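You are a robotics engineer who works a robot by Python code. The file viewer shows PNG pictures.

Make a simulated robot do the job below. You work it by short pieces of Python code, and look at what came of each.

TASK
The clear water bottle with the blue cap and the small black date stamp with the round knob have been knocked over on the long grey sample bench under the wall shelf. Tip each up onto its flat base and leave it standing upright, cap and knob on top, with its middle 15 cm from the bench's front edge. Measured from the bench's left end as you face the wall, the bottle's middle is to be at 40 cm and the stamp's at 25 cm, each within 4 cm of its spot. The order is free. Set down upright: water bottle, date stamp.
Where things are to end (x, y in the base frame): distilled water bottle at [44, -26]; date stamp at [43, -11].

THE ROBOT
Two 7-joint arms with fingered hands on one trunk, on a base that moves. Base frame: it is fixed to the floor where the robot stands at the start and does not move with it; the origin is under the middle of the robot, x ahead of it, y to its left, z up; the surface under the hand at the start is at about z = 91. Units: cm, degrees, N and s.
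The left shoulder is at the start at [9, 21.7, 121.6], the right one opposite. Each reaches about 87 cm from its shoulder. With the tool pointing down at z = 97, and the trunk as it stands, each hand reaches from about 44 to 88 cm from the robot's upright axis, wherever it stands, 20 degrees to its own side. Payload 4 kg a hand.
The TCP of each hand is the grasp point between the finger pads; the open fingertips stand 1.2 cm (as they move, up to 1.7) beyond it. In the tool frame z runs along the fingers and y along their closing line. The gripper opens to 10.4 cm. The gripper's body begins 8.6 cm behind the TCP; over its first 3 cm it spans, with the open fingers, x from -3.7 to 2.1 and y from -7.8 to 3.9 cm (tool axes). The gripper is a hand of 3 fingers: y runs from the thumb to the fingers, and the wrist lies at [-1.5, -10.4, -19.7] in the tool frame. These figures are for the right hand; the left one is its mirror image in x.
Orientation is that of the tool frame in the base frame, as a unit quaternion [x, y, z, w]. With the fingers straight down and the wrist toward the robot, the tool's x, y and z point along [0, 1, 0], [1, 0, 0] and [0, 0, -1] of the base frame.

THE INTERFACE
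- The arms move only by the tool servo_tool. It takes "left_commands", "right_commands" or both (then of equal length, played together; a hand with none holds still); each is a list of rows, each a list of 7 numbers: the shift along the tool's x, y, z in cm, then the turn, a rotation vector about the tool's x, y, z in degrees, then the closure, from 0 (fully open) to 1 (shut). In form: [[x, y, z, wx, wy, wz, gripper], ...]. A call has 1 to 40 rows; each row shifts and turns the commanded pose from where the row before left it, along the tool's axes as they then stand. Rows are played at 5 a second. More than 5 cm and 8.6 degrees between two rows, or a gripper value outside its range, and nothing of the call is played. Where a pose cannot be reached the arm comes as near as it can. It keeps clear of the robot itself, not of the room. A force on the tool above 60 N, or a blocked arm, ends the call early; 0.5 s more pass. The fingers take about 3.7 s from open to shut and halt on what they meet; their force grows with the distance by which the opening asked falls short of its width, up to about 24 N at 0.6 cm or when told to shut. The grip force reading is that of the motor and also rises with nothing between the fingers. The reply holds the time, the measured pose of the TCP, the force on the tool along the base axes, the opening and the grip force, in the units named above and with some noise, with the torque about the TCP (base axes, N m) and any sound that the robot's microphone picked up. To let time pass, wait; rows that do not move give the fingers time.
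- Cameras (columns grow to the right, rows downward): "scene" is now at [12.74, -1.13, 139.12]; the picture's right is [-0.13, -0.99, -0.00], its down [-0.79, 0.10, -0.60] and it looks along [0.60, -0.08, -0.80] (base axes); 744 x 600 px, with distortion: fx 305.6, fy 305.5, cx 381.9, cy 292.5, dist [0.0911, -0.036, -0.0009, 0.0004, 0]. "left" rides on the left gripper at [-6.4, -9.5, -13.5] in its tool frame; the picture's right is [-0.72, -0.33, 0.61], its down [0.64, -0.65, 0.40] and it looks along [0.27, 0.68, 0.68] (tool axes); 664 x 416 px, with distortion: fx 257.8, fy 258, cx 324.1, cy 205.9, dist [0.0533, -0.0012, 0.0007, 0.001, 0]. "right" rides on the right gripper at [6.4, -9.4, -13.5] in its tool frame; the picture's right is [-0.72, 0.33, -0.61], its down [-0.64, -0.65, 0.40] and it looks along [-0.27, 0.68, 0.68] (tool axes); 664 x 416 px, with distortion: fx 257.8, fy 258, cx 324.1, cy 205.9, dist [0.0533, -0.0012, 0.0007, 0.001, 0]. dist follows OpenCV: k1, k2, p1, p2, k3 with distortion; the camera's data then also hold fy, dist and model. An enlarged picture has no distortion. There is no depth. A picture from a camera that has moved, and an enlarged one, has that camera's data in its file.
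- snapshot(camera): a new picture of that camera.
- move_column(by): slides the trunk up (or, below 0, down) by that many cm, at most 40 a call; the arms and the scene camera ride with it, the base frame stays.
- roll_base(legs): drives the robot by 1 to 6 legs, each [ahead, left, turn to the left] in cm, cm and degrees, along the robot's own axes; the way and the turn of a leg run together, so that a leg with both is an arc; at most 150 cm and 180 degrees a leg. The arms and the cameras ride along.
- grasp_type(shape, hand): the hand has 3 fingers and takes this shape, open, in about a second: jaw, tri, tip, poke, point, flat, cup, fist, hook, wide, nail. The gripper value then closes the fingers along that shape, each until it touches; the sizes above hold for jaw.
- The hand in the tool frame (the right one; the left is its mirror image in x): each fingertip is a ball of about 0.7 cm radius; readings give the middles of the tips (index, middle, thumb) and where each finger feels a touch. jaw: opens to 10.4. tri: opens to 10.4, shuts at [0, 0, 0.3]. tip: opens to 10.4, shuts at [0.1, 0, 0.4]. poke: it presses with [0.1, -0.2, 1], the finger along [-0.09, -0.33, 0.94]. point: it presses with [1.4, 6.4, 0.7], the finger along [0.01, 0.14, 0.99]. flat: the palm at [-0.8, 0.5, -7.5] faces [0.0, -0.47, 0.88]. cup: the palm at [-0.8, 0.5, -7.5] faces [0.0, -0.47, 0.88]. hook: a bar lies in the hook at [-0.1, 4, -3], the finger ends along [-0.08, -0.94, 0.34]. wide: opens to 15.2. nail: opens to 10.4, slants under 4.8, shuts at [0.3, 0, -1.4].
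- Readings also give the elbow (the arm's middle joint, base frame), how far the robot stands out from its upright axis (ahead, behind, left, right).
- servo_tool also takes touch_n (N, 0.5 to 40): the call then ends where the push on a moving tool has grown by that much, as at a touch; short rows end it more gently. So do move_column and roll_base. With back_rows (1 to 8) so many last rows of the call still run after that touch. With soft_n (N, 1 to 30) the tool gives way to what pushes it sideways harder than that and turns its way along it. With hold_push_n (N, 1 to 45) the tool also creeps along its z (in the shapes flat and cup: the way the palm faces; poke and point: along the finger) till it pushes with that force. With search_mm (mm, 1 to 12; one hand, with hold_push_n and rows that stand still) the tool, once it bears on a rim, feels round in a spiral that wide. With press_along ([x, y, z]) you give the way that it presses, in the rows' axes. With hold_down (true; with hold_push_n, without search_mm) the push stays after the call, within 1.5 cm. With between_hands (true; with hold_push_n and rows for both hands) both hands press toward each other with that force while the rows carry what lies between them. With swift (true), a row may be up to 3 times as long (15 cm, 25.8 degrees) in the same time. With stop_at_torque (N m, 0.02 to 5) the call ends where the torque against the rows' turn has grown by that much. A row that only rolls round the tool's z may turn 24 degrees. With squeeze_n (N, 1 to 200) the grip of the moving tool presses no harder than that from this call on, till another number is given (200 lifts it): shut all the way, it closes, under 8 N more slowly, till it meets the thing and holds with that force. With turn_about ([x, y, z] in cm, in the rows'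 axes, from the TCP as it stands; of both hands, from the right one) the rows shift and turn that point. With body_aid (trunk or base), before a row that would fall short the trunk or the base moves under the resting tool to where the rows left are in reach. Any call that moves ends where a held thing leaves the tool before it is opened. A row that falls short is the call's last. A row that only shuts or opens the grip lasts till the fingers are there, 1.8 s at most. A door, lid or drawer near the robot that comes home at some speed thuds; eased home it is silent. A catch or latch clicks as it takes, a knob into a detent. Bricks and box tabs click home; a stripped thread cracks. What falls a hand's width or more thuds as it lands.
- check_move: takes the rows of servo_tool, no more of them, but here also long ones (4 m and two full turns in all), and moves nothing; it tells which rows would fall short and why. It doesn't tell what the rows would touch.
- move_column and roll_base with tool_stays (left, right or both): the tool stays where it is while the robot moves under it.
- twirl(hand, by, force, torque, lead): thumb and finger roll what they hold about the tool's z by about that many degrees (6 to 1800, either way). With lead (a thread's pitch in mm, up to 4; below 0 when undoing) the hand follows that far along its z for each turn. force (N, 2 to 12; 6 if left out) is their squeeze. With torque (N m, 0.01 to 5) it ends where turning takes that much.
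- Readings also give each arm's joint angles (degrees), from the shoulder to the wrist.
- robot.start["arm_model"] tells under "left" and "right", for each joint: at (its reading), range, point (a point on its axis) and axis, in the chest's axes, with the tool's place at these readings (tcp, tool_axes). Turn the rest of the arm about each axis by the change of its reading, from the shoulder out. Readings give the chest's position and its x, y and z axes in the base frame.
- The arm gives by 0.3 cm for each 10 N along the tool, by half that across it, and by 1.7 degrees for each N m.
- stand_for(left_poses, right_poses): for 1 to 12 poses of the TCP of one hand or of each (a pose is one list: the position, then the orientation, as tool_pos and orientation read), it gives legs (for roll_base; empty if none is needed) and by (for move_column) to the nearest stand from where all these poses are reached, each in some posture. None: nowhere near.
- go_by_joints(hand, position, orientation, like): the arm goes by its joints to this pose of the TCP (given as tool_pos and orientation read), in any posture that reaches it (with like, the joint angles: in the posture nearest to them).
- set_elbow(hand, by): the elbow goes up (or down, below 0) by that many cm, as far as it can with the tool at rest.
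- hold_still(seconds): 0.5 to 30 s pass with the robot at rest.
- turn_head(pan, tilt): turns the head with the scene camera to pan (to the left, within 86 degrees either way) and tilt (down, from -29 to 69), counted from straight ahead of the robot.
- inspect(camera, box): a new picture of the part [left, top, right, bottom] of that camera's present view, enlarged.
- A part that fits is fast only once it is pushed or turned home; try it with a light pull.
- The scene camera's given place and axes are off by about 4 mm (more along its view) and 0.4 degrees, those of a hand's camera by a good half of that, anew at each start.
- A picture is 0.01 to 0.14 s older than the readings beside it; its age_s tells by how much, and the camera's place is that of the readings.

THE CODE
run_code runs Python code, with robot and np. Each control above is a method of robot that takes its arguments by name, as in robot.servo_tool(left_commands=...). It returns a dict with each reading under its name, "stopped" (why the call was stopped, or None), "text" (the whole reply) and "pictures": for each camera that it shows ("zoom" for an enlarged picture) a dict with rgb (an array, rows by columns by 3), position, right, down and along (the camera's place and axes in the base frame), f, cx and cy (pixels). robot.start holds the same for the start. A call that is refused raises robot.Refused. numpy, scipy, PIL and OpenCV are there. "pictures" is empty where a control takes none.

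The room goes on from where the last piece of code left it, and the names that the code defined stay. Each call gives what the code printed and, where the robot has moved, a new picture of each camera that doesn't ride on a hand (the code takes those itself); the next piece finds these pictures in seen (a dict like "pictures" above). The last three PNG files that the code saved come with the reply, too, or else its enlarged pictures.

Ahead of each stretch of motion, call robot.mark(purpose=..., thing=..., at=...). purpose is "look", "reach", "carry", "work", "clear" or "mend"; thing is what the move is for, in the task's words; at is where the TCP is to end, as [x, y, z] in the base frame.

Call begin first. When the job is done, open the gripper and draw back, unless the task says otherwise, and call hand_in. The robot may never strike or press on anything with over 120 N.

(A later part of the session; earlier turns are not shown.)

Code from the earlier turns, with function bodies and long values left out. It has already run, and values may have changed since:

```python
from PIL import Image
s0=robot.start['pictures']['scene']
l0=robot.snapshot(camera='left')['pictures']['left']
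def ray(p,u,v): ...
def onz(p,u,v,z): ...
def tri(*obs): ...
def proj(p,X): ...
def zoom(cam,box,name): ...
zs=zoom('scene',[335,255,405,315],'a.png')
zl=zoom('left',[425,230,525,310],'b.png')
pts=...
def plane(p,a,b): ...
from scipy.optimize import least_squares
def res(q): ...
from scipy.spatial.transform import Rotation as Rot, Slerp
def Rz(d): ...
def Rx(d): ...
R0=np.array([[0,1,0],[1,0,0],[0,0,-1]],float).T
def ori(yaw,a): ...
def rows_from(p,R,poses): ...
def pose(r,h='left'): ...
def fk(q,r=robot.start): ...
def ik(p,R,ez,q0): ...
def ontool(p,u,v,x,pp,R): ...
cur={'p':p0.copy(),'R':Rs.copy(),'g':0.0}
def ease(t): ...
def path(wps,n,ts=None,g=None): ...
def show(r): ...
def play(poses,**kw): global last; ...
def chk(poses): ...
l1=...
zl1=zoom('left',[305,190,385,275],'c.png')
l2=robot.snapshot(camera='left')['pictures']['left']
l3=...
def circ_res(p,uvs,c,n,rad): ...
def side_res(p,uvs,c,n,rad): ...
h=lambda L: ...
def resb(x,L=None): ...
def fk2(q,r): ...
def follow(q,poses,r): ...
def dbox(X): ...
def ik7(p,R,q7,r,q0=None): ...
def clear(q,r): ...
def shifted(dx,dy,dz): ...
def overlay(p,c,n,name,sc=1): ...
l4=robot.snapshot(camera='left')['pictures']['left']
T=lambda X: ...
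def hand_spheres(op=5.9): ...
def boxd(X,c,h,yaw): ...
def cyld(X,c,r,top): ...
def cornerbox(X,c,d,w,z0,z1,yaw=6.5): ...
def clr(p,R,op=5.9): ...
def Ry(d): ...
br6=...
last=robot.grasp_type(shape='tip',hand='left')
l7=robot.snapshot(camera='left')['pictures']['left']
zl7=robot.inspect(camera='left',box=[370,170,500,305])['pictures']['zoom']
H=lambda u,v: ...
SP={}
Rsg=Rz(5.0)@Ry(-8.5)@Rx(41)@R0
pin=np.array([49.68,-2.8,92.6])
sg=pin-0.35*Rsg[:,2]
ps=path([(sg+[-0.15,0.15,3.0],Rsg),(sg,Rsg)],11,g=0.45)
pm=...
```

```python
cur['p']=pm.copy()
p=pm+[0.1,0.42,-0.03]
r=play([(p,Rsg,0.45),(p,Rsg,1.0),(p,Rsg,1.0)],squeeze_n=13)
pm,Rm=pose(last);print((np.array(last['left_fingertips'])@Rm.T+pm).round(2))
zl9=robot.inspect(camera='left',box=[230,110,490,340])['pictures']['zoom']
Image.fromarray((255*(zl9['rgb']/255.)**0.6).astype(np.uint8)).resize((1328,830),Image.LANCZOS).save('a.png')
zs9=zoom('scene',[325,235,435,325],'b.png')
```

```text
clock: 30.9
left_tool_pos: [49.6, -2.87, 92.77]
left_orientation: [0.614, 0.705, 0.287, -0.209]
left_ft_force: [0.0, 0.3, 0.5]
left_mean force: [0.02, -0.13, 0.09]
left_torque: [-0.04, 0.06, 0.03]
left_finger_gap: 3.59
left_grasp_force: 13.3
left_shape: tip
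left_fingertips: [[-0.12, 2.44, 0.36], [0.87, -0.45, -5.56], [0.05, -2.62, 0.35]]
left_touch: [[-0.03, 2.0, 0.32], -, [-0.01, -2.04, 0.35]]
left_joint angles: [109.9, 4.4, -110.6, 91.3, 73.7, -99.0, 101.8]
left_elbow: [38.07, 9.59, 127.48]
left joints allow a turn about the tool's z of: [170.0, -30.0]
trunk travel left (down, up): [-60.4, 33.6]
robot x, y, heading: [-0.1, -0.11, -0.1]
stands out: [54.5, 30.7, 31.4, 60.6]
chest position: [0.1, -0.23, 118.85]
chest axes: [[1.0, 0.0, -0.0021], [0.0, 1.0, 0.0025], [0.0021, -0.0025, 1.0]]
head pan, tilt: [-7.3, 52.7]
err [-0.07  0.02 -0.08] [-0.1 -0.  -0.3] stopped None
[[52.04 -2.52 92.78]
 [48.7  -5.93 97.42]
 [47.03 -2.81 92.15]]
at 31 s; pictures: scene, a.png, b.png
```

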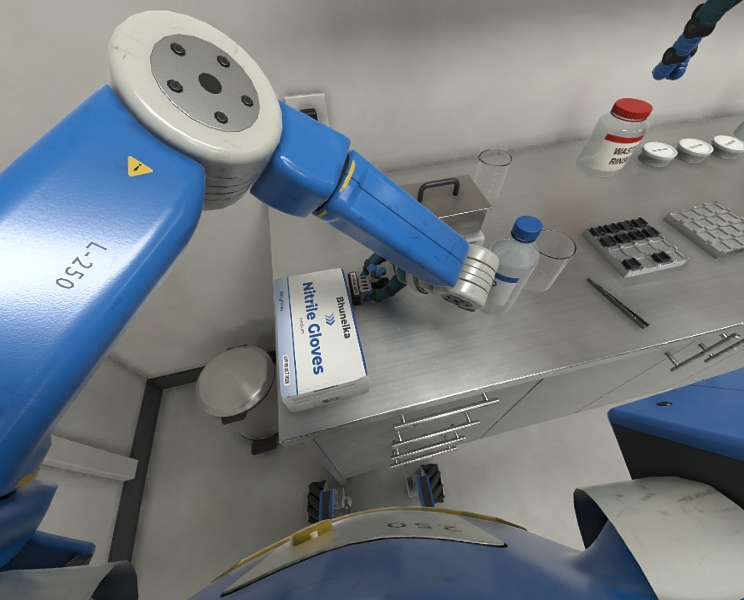

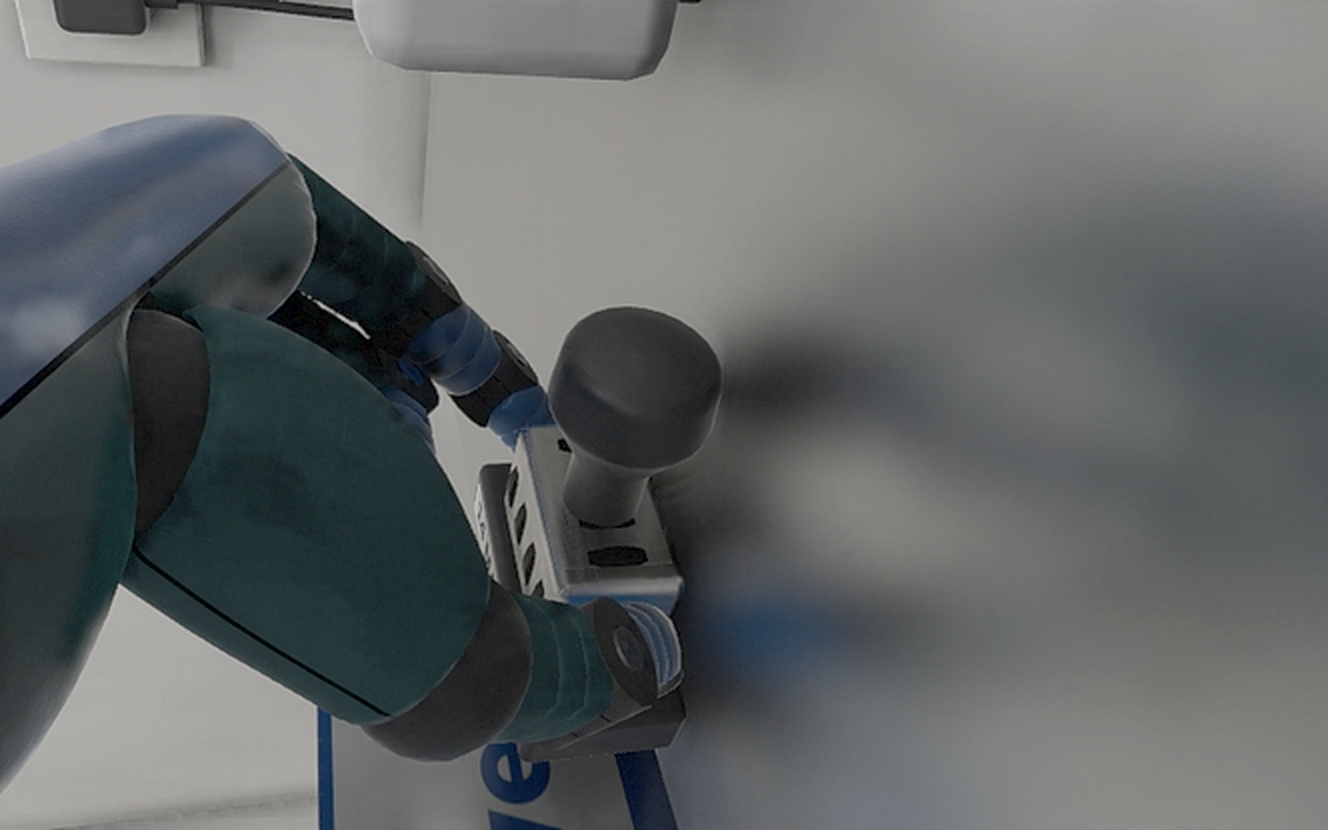

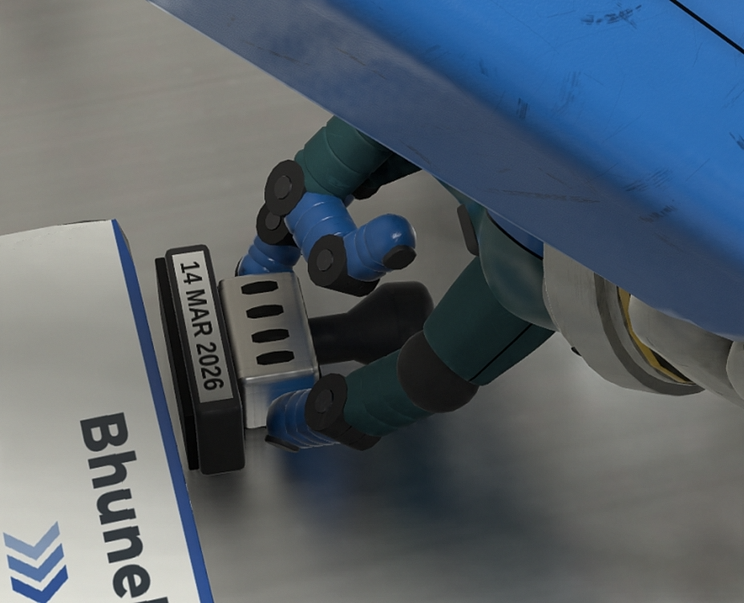

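```python
psg,Rsgm=pose(last)
s_base=Rsgm.T@(np.array([49.3,0.35,92.5])-psg); ax=np.array([0.092,-0.996,-0.012]);s_ax=Rsgm.T@ax/np.linalg.norm(ax)
def level(R,axt):
    n=R@axt;c=np.cross(n,[0,0,1]);return Rot.from_rotvec(c/np.linalg.norm(c)*np.arccos(n[2])).as_matrix()@R
for yw in (10,15,20,25,30):
    R=level(ori(yw,-49),s_ax);p=np.array([43,-11.4,91])-R@s_base
    o=[]
    for q7 in (138,150):
        q,e=ik7(p,R,q7,last);o+=[q.round(0),clear(q,last)[0]]
    print(yw,p.round(2),clr(p,R,3.9),*o)
Rsp=level(ori(20,-49),s_ax);sp=np.array([43,-11.4,91])-Rsp@s_base
ps=path([(cur['p']+[-1.3,-0.5,5.8],Rz(5)@Ry(-8)@Rx(36)@R0),([45.5,-6.5,100.5],Rz(9)@Ry(-3)@Rx(0)@R0),(sp+[0,0,2.0],Rsp)],24)
for p,R,_ in ps:
    c=clr(p,R,2.6);C=np.array([[sx*3.0,0,sz*1.55] for sx in (-1,1) for sz in (-1,1)])@Rz(5.3).T+[49.3,0.35,92.5]
    C=((C-psg)@Rsgm)@R.T+p
    print(p.round(1),{k:v[0] for k,v in c.items()},dbox(C).min().round(1))
chk(ps)
```

```text
10 [ 42.99 -11.09  94.23] {'bottle': (10.4, 41), 'bath': (5.3, 5), 'box': (0.7, 51), 'beaker': (19.9, 0), 'bench': (1.3, 10)} [ 55.  36. -78. 131.   3. -73. 138.] 4.7 [ 66.  38. -88. 131.   4. -72. 150.] 4.7
15 [ 42.97 -11.09  94.23] {'bottle': (10.1, 41), 'bath': (5.7, 5), 'box': (0.8, 51), 'beaker': (20.2, 41), 'bench': (1.3, 10)} [ 52.  33. -77. 131.   0. -80. 138.] 4.0 [ 63.  35. -86. 131.   3. -79. 150.] 4.8
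20 [ 42.94 -11.1   94.23] {'bottle': (9.7, 41), 'bath': (6.0, 1), 'box': (1.1, 51), 'beaker': (19.8, 41), 'bench': (1.3, 10)} [ 49.  29. -76. 131.  -3. -86. 138.] 3.2 [ 61.  31. -84. 131.   1. -87. 150.] 4.9
25 [ 42.91 -11.1   94.23] {'bottle': (9.4, 41), 'bath': (6.1, 0), 'box': (1.4, 51), 'beaker': (19.5, 41), 'bench': (1.3, 10)} [ 47.  25. -75. 130.  -6. -93. 138.] 2.4 [ 58.  27. -83. 130.  -1. -93. 150.] 4.5
30 [ 42.89 -11.11  94.23] {'bottle': (9.1, 41), 'bath': (6.2, 0), 'box': (1.9, 51), 'beaker': (19.2, 41), 'bench': (1.3, 10)} [ 45.  21. -74. 128. -10. -98. 138.] 1.3 [  56.   24.  -81.  129.   -3. -100.  150.] 3.6
[49.6 -2.9 93. ] {'bottle': 2.9, 'bath': 1.4, 'box': 1.9, 'beaker': 12.7, 'bench': 0.5} 0.5
[49.6 -2.9 93.6] {'bottle': 3.0, 'bath': 1.8, 'box': 1.9, 'beaker': 12.7, 'bench': 1.0} 0.5
[49.4 -2.9 94.5] {'bottle': 3.1, 'bath': 2.4, 'box': 1.9, 'beaker': 12.8, 'bench': 1.9} 0.5
[49.2 -3.  95.6] {'bottle': 3.3, 'bath': 2.2, 'box': 1.9, 'beaker': 13.0, 'bench': 3.1} 0.5
[48.9 -3.1 97. ] {'bottle': 3.6, 'bath': 2.0, 'box': 2.1, 'beaker': 13.3, 'bench': 4.4} 0.6
[48.6 -3.3 98.2] {'bottle': 3.9, 'bath': 2.2, 'box': 2.6, 'beaker': 13.8, 'bench': 5.6} 0.8
[48.2 -3.5 98.8] {'bottle': 4.3, 'bath': 2.7, 'box': 3.1, 'beaker': 14.4, 'bench': 6.3} 1.0
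[47.8 -3.8 99.3] {'bottle': 4.9, 'bath': 3.3, 'box': 3.5, 'beaker': 15.3, 'bench': 6.8} 1.5
[47.2 -4.3 99.8] {'bottle': 5.9, 'bath': 3.6, 'box': 4.0, 'beaker': 16.6, 'bench': 7.3} 2.2
[ 46.7  -5.  100.1] {'bottle': 7.5, 'bath': 3.9, 'box': 4.5, 'beaker': 18.2, 'bench': 7.7} 3.1
[ 46.1  -5.7 100.4] {'bottle': 8.8, 'bath': 4.1, 'box': 5.0, 'beaker': 19.9, 'bench': 8.0} 3.7
[ 45.6  -6.3 100.5] {'bottle': 10.3, 'bath': 4.3, 'box': 5.5, 'beaker': 21.6, 'bench': 8.1} 4.1
[ 45.2  -6.9 100.5] {'bottle': 11.6, 'bath': 4.5, 'box': 5.9, 'beaker': 23.0, 'bench': 8.2} 4.5
[ 44.8  -7.5 100.3] {'bottle': 12.8, 'bath': 4.8, 'box': 6.2, 'beaker': 23.2, 'bench': 7.9} 5.0
[44.4 -8.1 99.9] {'bottle': 12.9, 'bath': 5.1, 'box': 6.6, 'beaker': 22.7, 'bench': 7.5} 5.6
[44.1 -8.7 99.5] {'bottle': 12.3, 'bath': 5.4, 'box': 6.7, 'beaker': 22.2, 'bench': 6.9} 6.3
[43.8 -9.2 99. ] {'bottle': 11.8, 'bath': 5.7, 'box': 6.3, 'beaker': 21.7, 'bench': 6.3} 7.1
[43.5 -9.7 98.4] {'bottle': 11.3, 'bath': 6.1, 'box': 5.3, 'beaker': 21.3, 'bench': 5.7} 7.7
[ 43.4 -10.1  97.8] {'bottle': 10.8, 'bath': 6.5, 'box': 4.5, 'beaker': 20.9, 'bench': 5.1} 8.3
[ 43.2 -10.4  97.3] {'bottle': 10.5, 'bath': 6.6, 'box': 3.7, 'beaker': 20.5, 'bench': 4.5} 8.7
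[ 43.1 -10.7  96.9] {'bottle': 10.2, 'bath': 6.6, 'box': 3.2, 'beaker': 20.3, 'bench': 4.0} 9.1
[ 43.  -10.9  96.5] {'bottle': 10.0, 'bath': 6.5, 'box': 2.9, 'beaker': 20.0, 'bench': 3.6} 9.4
[ 43.  -11.1  96.3] {'bottle': 9.8, 'bath': 6.5, 'box': 2.7, 'beaker': 19.9, 'bench': 3.4} 9.6
[ 42.9 -11.1  96.2] {'bottle': 9.8, 'bath': 6.5, 'box': 2.6, 'beaker': 19.9, 'bench': 3.3} 9.6
max step 1.36 8.16
every row is in reach
left fingertips at the last pose, as now bent (base frame): [[45.3, -10.5, 96.1], [40.9, -6.6, 99.1], [40.5, -12.0, 96.1]]
at 31 s; pictures: scene
```

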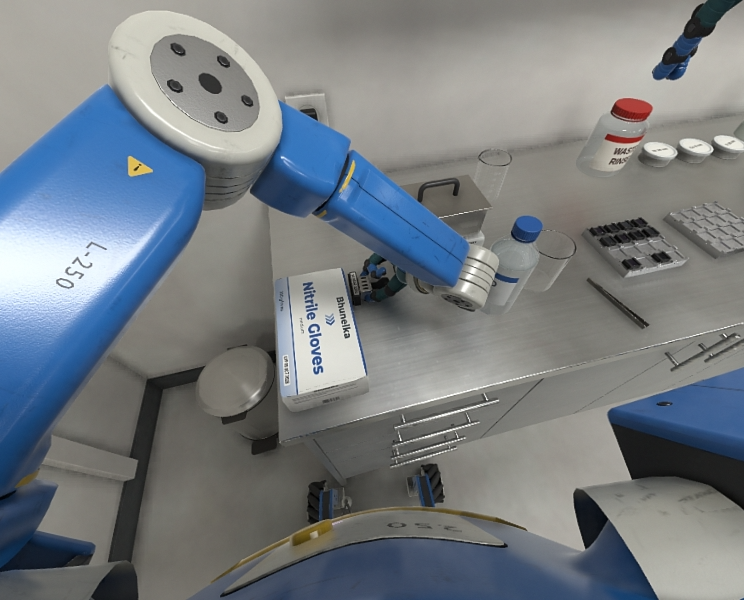

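```python
Rsp=level(ori(24,-49),s_ax);sp=np.array([43,-11.4,91])-Rsp@s_base
ps=path([(cur['p']+[-0.4,-0.45,2.2],Rsg),(cur['p']+[-1.5,-1.1,5.9],Rz(5)@Ry(-8)@Rx(36)@R0),([45.4,-6.9,100.5],Rz(10)@Ry(-3)@Rx(0)@R0),(sp+[0,0,2.0],Rsp)],26)
print([min(v[0] for v in clr(p,R,2.6).values()) for p,R,_ in ps])
if chk(ps):
    robot.mark(purpose='carry',thing='date stamp',at=sp.tolist())
    r=play(ps)
    pm,Rm=pose(last)
    zl10=robot.inspect(camera='left',box=[230,110,490,340])['pictures']['zoom']
    Image.fromarray((255*(zl10['rgb']/255.)**0.6).astype(np.uint8)).resize((1328,830),Image.LANCZOS).save('a.png')
    zs10=zoom('scene',[290,240,490,400],'b.png')
    zr10=zoom('right',[0,120,160,280],'c.png')
```

```text
[0.4, 0.8, 1.4, 2.2, 1.9, 1.8, 2.3, 2.7, 3.1, 3.4, 3.6, 3.9, 4.2, 4.4, 4.7, 5.0, 5.3, 5.7, 5.8, 4.9, 4.2, 3.5, 3.1, 2.8, 2.6, 2.6]
max step 1.44 7.42
every row is in reach
left fingertips at the last pose, as now bent (base frame): [[45.3, -10.3, 96.1], [40.6, -6.7, 99.1], [40.7, -12.2, 96.1]]
clock: 36.5
left_tool_pos: [42.94, -10.83, 96.36]
left_orientation: [0.494, 0.759, -0.227, 0.358]
left_ft_force: [0.3, 0.3, -1.1]
left_torque: [0.0, -0.02, 0.0]
left_finger_gap: 3.59
left_grasp_force: 13.6
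left_shape: tip
left_fingertips: [[-0.12, 2.44, 0.36], [0.99, -0.29, -5.86], [-0.15, -2.6, 0.28]]
left_touch: [[-0.04, 2.01, 0.34], -, [-0.12, -2.12, 0.38]]
left_joint angles: [72.0, 29.9, -89.2, 132.9, 7.6, -93.4, 161.4]
left_elbow: [39.29, 29.14, 112.09]
left joints allow a turn about the tool's z of: [240.0, -50.0]
trunk travel left (down, up): [-60.4, 33.6]
robot x, y, heading: [-0.1, -0.11, -0.1]
stands out: [47.7, 30.6, 36.1, 60.5]
chest position: [0.34, -0.2, 118.97]
chest axes: [[1.0, 0.0, -0.0021], [0.0, 1.0, 0.0015], [0.0021, -0.0015, 1.0]]
head pan, tilt: [-7.3, 52.7]
err [0.02 0.27 0.13] [-0.2 -0.2  0.1] stopped None
at 36 s; pictures: scene, a.png, b.png, c.png
```

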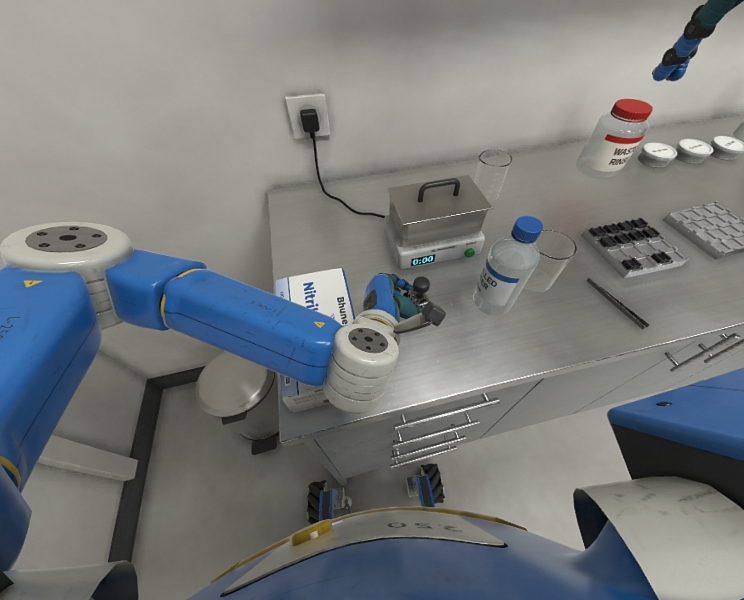

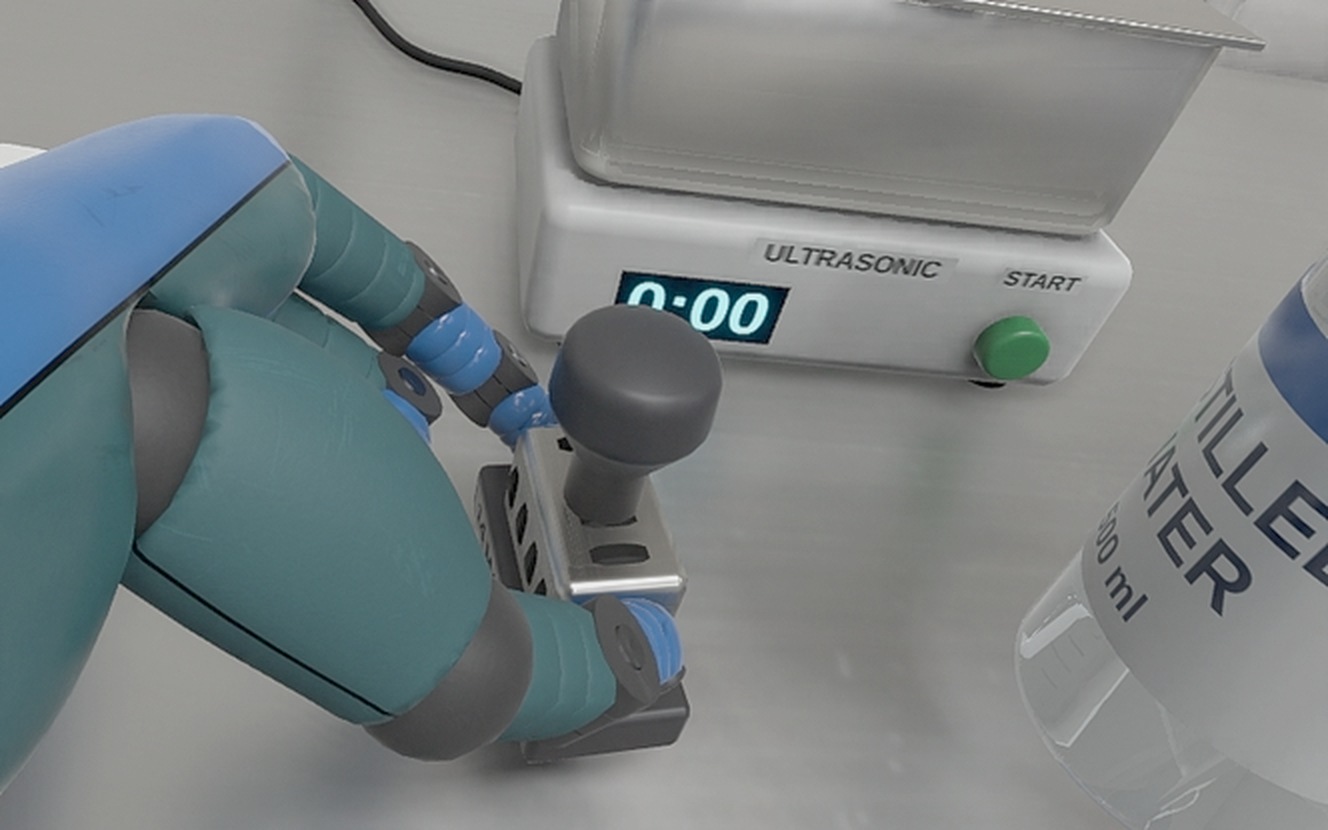

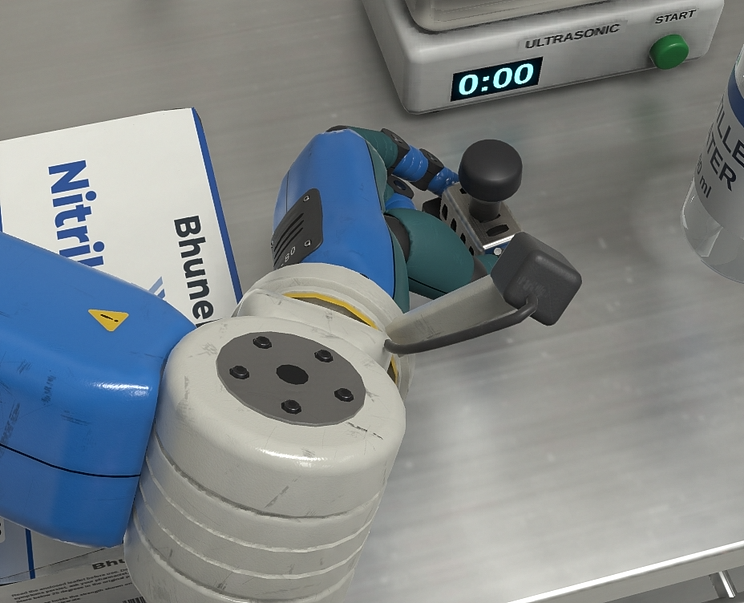

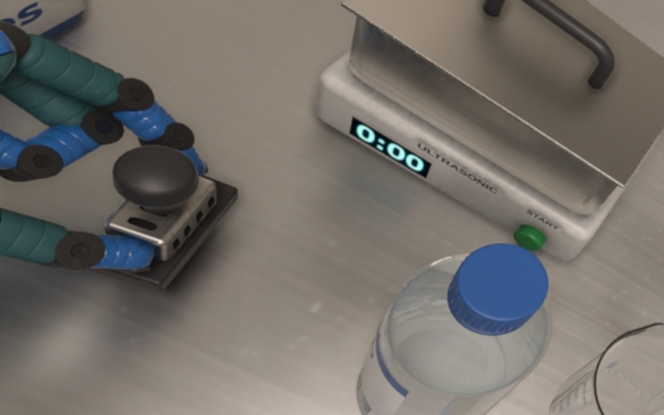

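```python
cur['p']=pm.copy()
zs_=[1.75,1.3,0.9,0.6,0.4,0.2,0.0,-0.2,-0.4,-0.6]
ps=[(sp+[0,0.15 if i==0 else 0,z],Rsp,1.0) for i,z in enumerate(zs_)]
r=play(ps,touch_n=2.5)
pm,Rm=pose(last);print('base',pm+Rm@s_base)
zl11=robot.inspect(camera='left',box=[230,110,490,340])['pictures']['zoom']
Image.fromarray(zl11['rgb']).save('a.png')
zr11=zoom('right',[0,120,160,280],'c.png')
```

```text
clock: 38.9
left_tool_pos: [42.85, -11.22, 94.2]
left_orientation: [0.494, 0.759, -0.227, 0.358]
left_ft_force: [0.2, -0.7, 0.4]
left_torque: [-0.03, -0.02, 0.0]
left_finger_gap: 3.63
left_grasp_force: 12.7
left_shape: tip
left_fingertips: [[-0.12, 2.44, 0.36], [0.99, -0.29, -5.86], [-0.15, -2.6, 0.28]]
left_touch: [[-0.12, 2.0, 0.33], -, [-0.22, -2.1, 0.21]]
left_joint angles: [56.3, 27.8, -81.6, 130.6, -1.8, -92.5, 147.8]
left_elbow: [35.71, 30.08, 104.22]
left joints allow a turn about the tool's z of: [250.0, -60.0]
trunk travel left (down, up): [-60.5, 33.5]
robot x, y, heading: [-0.1, -0.11, -0.1]
stands out: [47.7, 30.6, 36.7, 60.5]
chest position: [0.3, -0.2, 118.96]
chest axes: [[1.0, 0.0, -0.0018], [0.0, 1.0, 0.0015], [0.0018, -0.0015, 1.0]]
head pan, tilt: [-7.3, 52.7]
stopped in row 10 (left hand): the force on the tool changed by as much as was asked; the commanded pose now lies on the row's line, as far along as the tool got
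err [-0.07 -0.12  0.57] [-0.2 -0.2  0.1] stopped stopped in row 10 (left hand): the force on the tool changed by as much as was asked; the commanded pose now lies on the row's line, as far along as the tool got
base [ 42.94041884 -11.53026009  90.97093464]
at 39 s; pictures: scene, a.png, c.png
```

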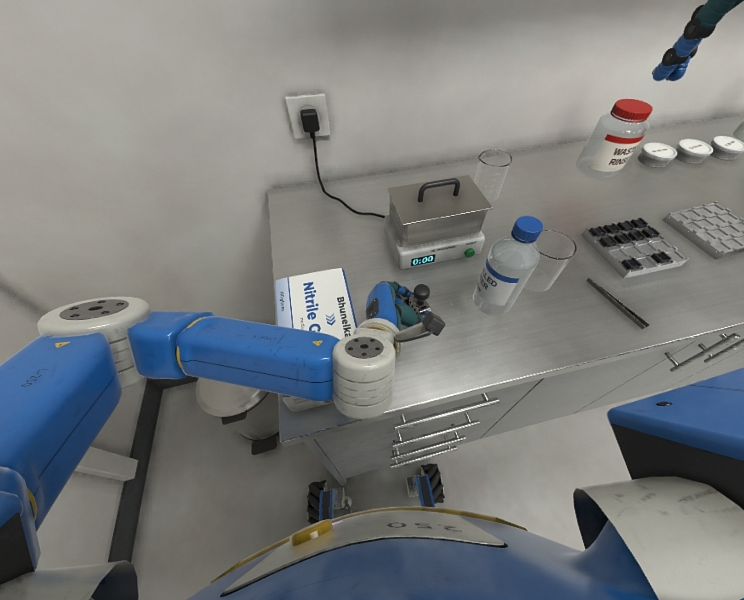

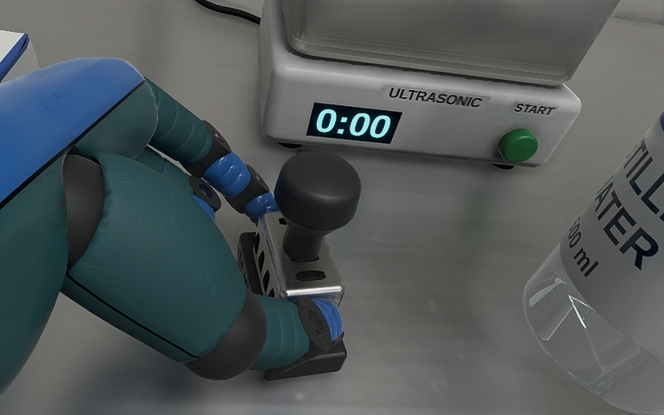

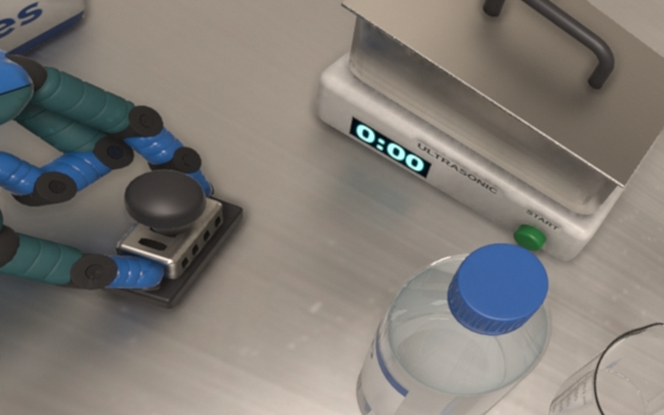

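```python
p=cur['p'].copy();R=cur['R']
end=np.array([42,0,113.])
ps=path([(p+[-1.0,2.3,3.6],R),(end,ori(14,-42))],12,g=0.36)
print([min(v[0] for v in clr(a,b,4).values()) for a,b,_ in ps])
if chk(ps):
    robot.mark(purpose='clear',thing='date stamp',at=end.tolist())
    r=play([(p,R,0.36)])
    if r['left_finger_gap']>5.8: r=play(ps)
zs12=zoom('scene',[370,200,590,370],'a.png')
zr12=zoom('right',[0,100,280,350],'b.png')
l12=robot.snapshot(camera='left')['pictures']['left'];Image.fromarray(l12['rgb']).resize((1328,832),Image.LANCZOS).save('c.png')
```

```text
[1.5, 1.6, 1.7, 3.1, 4.7, 5.7, 7.3, 9.3, 11.2, 12.7, 13.7, 14.0]
max step 2.83 2.45
left hand would fall short: row 7, 8, 9, 10, 11, 12 (row 7: the arm would meet the robot's body; short by 2.3 cm and 2.0 degrees; another posture of the arm reaches the last pose; with body_aid the robot looks for a place from which the rows are in reach)
left fingertips at the last pose, as now bent (base frame): [[44.5, 0.3, 112.8], [40.7, 4.5, 116.8], [39.7, -0.8, 112.9]]
at 39 s; pictures: scene, a.png, b.png, c.png
```

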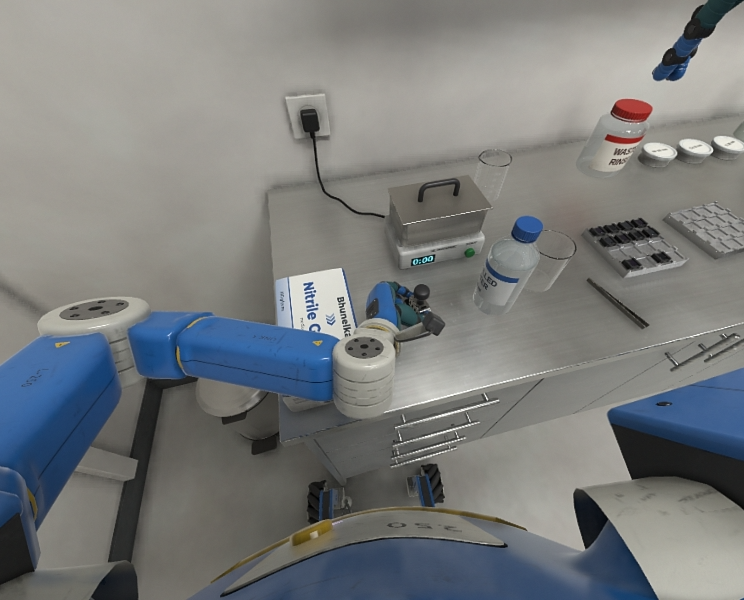

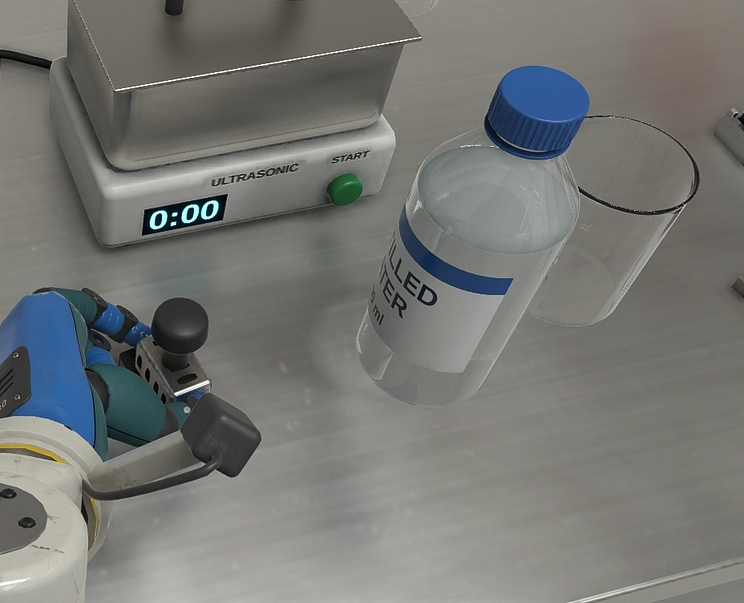

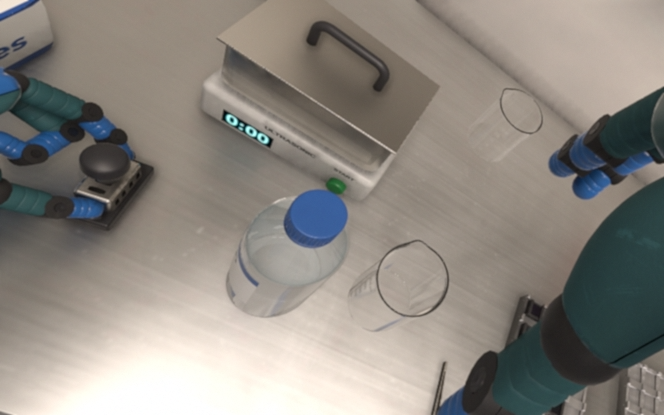

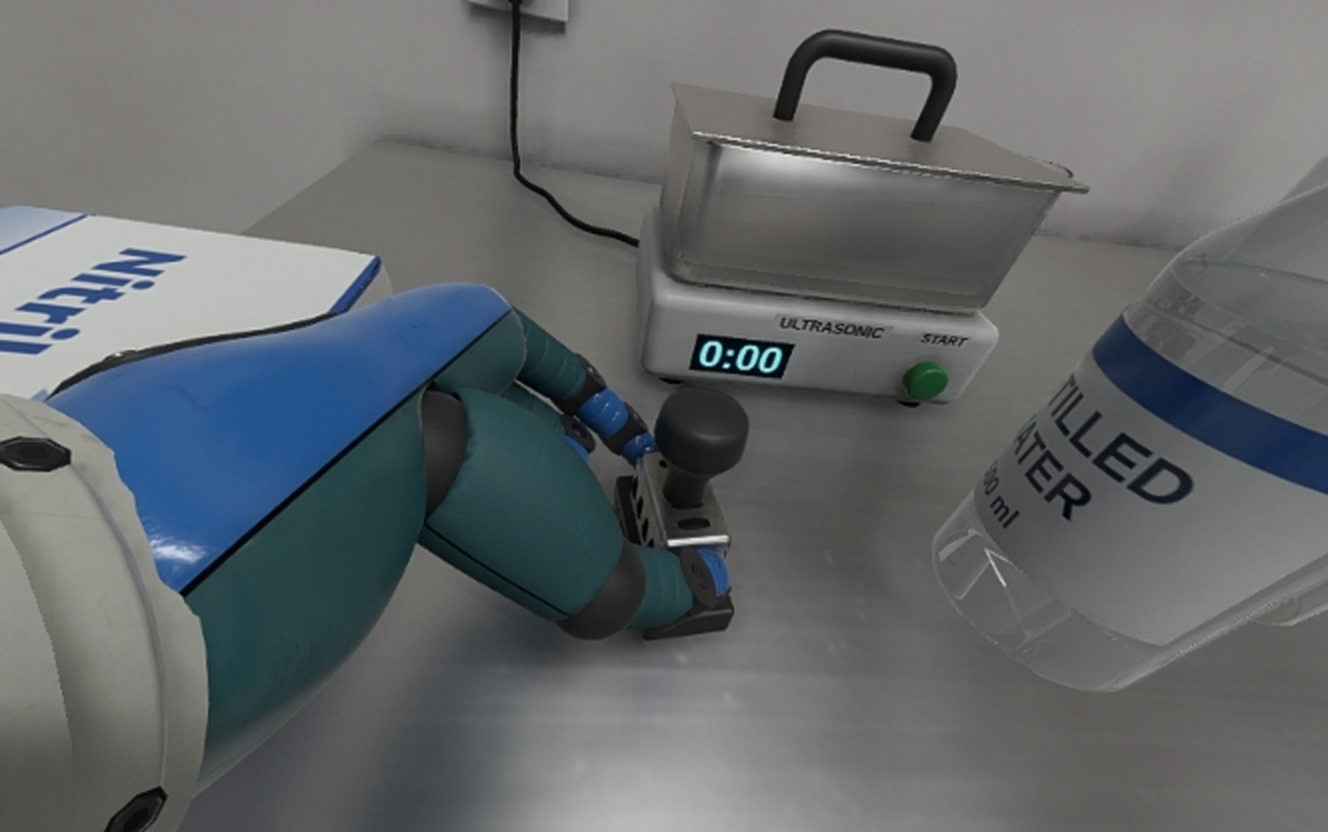

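```python
end=np.array([47,-1,114.])
ps=path([(p+[-0.6,2.2,3.9],R),(end,ori(4,-35))],13,g=0.36)
ps=[(a,b,0.36 if i<3 else 0.0) for i,(a,b,_) in enumerate(ps)]
print([min(v[0] for v in clr(a,b,5.9).values()) for a,b,_ in ps])
print([round(float((cyld(hand_spheres(4)[:,:3]@b.T+a,[42.94,-11.5],1.4,99)-hand_spheres(4)[:,3]).min()),1) for a,b,_ in ps])
if chk(ps):
    robot.mark(purpose='clear',thing='date stamp',at=end.tolist())
    r=play([(p,R,0.36)])
    if r['left_finger_gap']>5.8: r=play(ps)
    zs12=zoom('scene',[370,200,590,370],'a.png')
    zr12=zoom('right',[0,100,280,350],'b.png')
    l12=robot.snapshot(camera='left')['pictures']['left'];Image.fromarray(l12['rgb']).resize((1328,832),Image.LANCZOS).save('c.png')
```

```text
[1.5, 1.7, 1.8, 3.1, 4.6, 5.8, 7.4, 9.0, 10.2, 11.3, 12.2, 12.8, 13.0]
[1.6, 1.6, 1.8, 2.0, 2.8, 4.7, 7.0, 9.4, 11.6, 13.5, 15.0, 15.9, 16.2]
max step 2.74 4.4
every row is in reach
left fingertips at the last pose, as now bent (base frame): [[49.5, -1.1, 113.7], [46.5, 3.1, 118.3], [44.5, -1.4, 113.8]]
clock: 40.2
left_tool_pos: [42.8, -11.12, 94.2]
left_orientation: [0.494, 0.759, -0.227, 0.358]
left_ft_force: [0.2, -0.2, -0.1]
left_mean force: [0.19, 0.31, 0.48]
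left_torque: [0.01, 0.0, 0.01]
left_finger_gap: 6.64
left_grasp_force: 0.1
left_shape: tip
left_fingertips: [[0.0, 4.02, 0.36], [0.93, -0.45, -4.73], [-0.03, -4.22, 0.35]]
left_joint angles: [56.4, 27.7, -81.5, 130.5, -1.7, -92.5, 147.8]
left_elbow: [35.71, 30.08, 104.22]
left joints allow a turn about the tool's z of: [250.0, -60.0]
trunk travel left (down, up): [-60.5, 33.5]
robot x, y, heading: [-0.1, -0.11, -0.1]
stands out: [47.9, 30.6, 36.6, 60.5]
chest position: [0.32, -0.21, 118.96]
chest axes: [[1.0, 0.0, -0.0019], [0.0, 1.0, 0.0016], [0.0019, -0.0016, 1.0]]
head pan, tilt: [-7.3, 52.7]
err [-0.05  0.1   0.  ] [0. 0. 0.] stopped None
clock: 43.3
left_tool_pos: [46.95, -0.91, 113.95]
left_orientation: [0.65, 0.698, -0.207, 0.218]
left_ft_force: [0.0, -0.2, -0.2]
left_torque: [0.01, 0.01, -0.01]
left_finger_gap: 9.72
left_grasp_force: 0.0
left_shape: tip
left_fingertips: [[-0.03, 5.93, 0.24], [0.93, -0.45, -4.73], [0.02, -5.85, 0.22]]
left_joint angles: [56.8, 37.2, -26.9, 133.8, 51.7, -99.2, 94.1]
left_elbow: [35.66, 35.72, 108.78]
left joints allow a turn about the tool's z of: [250.0, -80.0]
trunk travel left (down, up): [-60.5, 33.5]
robot x, y, heading: [-0.1, -0.11, -0.1]
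stands out: [53.8, 30.6, 43.2, 60.5]
chest position: [0.26, -0.1, 118.99]
chest axes: [[1.0, 0.0, -0.002], [0.0, 1.0, 0.0011], [0.002, -0.0011, 1.0]]
head pan, tilt: [-7.3, 52.7]
err [-0.05  0.09 -0.05] [-0.   0.3 -0. ] stopped None
at 44 s; pictures: scene, a.png, b.png, c.png
```

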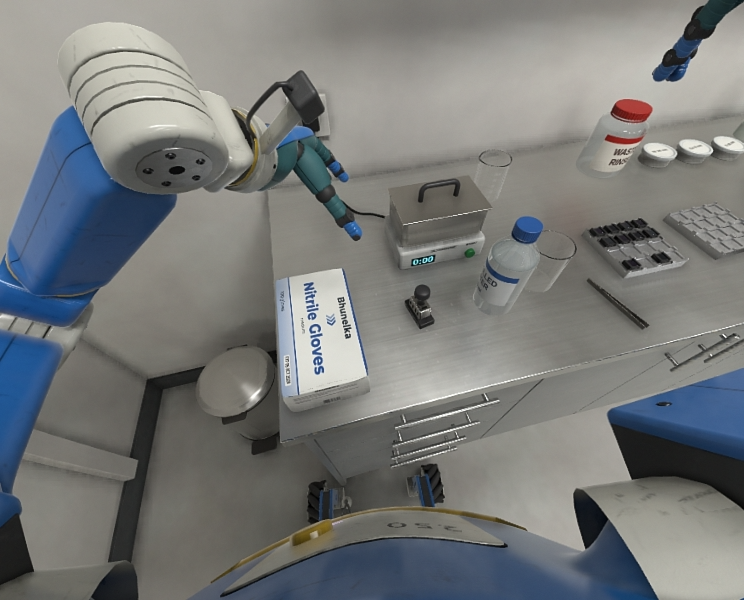

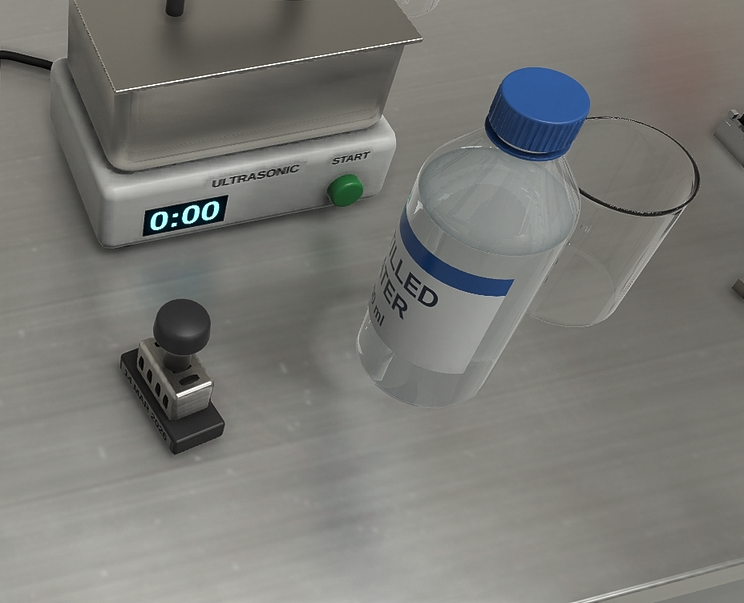

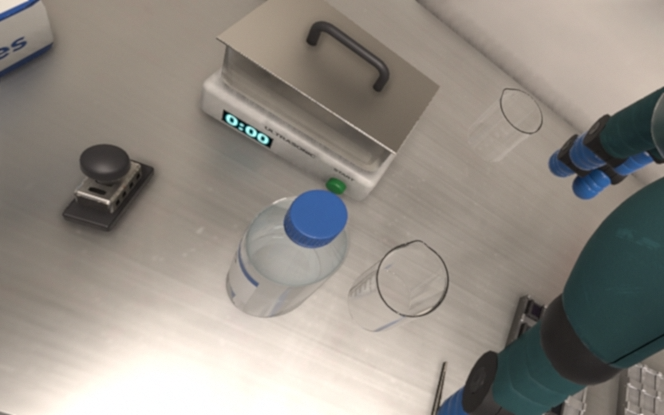

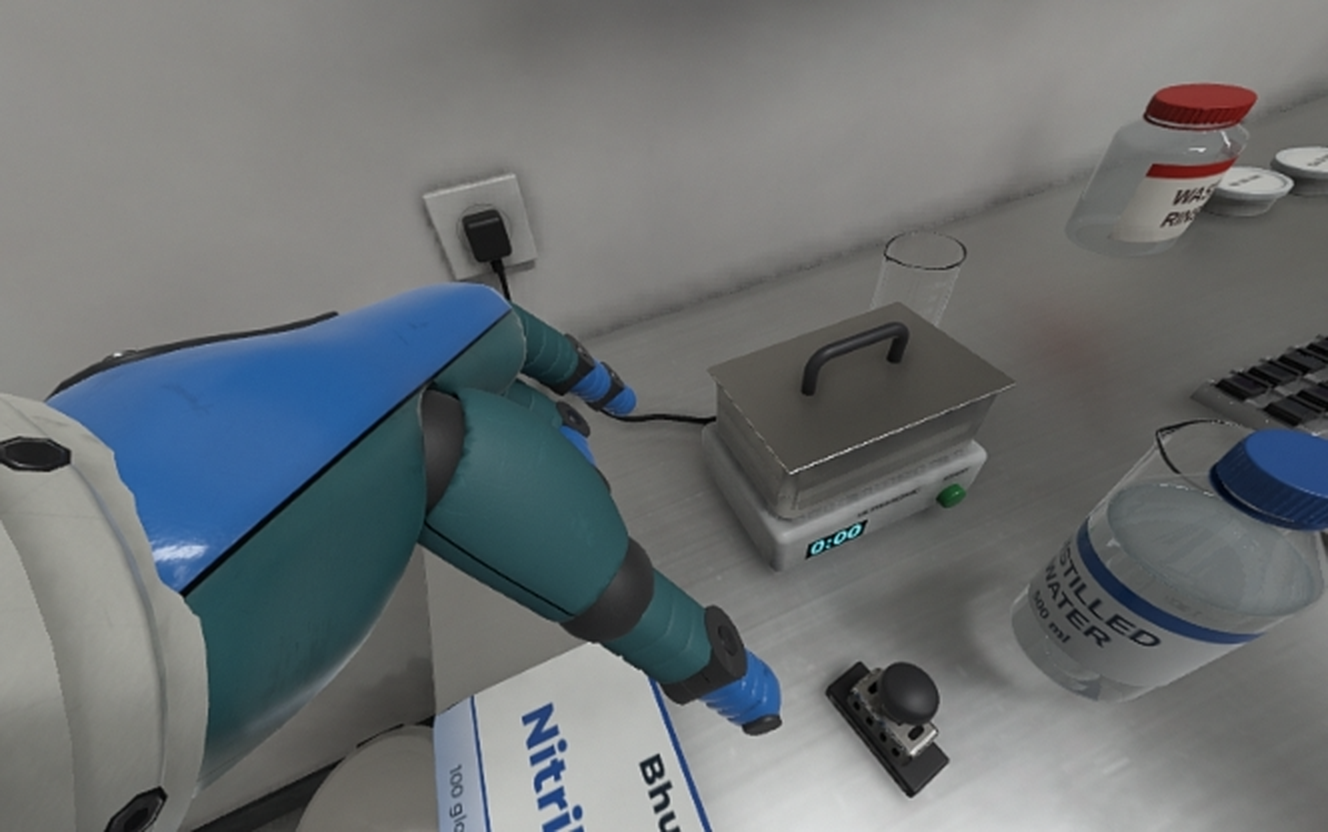

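```python
sN=seen['scene']
k=tri((zs12,182,326),(l12,454,346),(zr12,105,164));c=tri((zs12,546,97),(zr12,319,213),(l12,649,231))
print('knob',k,'cap',c)
f=least_squares(lambda x:circ_res(zs12,[(357,352),(380,390),(425,407),(470,395)],np.array([*x,91.3]),np.array([0,0,1.]),3.4)+circ_res(l12,[(506,310),(522,335),(553,351)],np.array([*x,91.3]),np.array([0,0,1.]),3.4),[44,-26]);print('bottle base',f.x)
o=onz(sN,280,443,91);e=onz(sN,743,322,91)-o;e/=np.linalg.norm(e);nn=np.array([-e[1],e[0],0])
for nm,X in (('stamp',k[0]),('bottle',np.array([*f.x,91]))): print(nm,'from left',((X-o)@e).round(1),'from front',((X-o)@nn).round(1))
```

```text
knob (array([ 42.75, -11.65,  98.37]), [0.12, 0.32, 0.24]) cap (array([ 44.12, -25.75, 109.84]), [0.32, 0.25, 0.35])
bottle base [ 44.19408178 -26.20753855]
stamp from left 25.8 from front 15.3
bottle from left 40.4 from front 14.9
at 44 s; pictures: none, as the robot has not moved
```

Request:
hand_in()

```text
Handed in.
```

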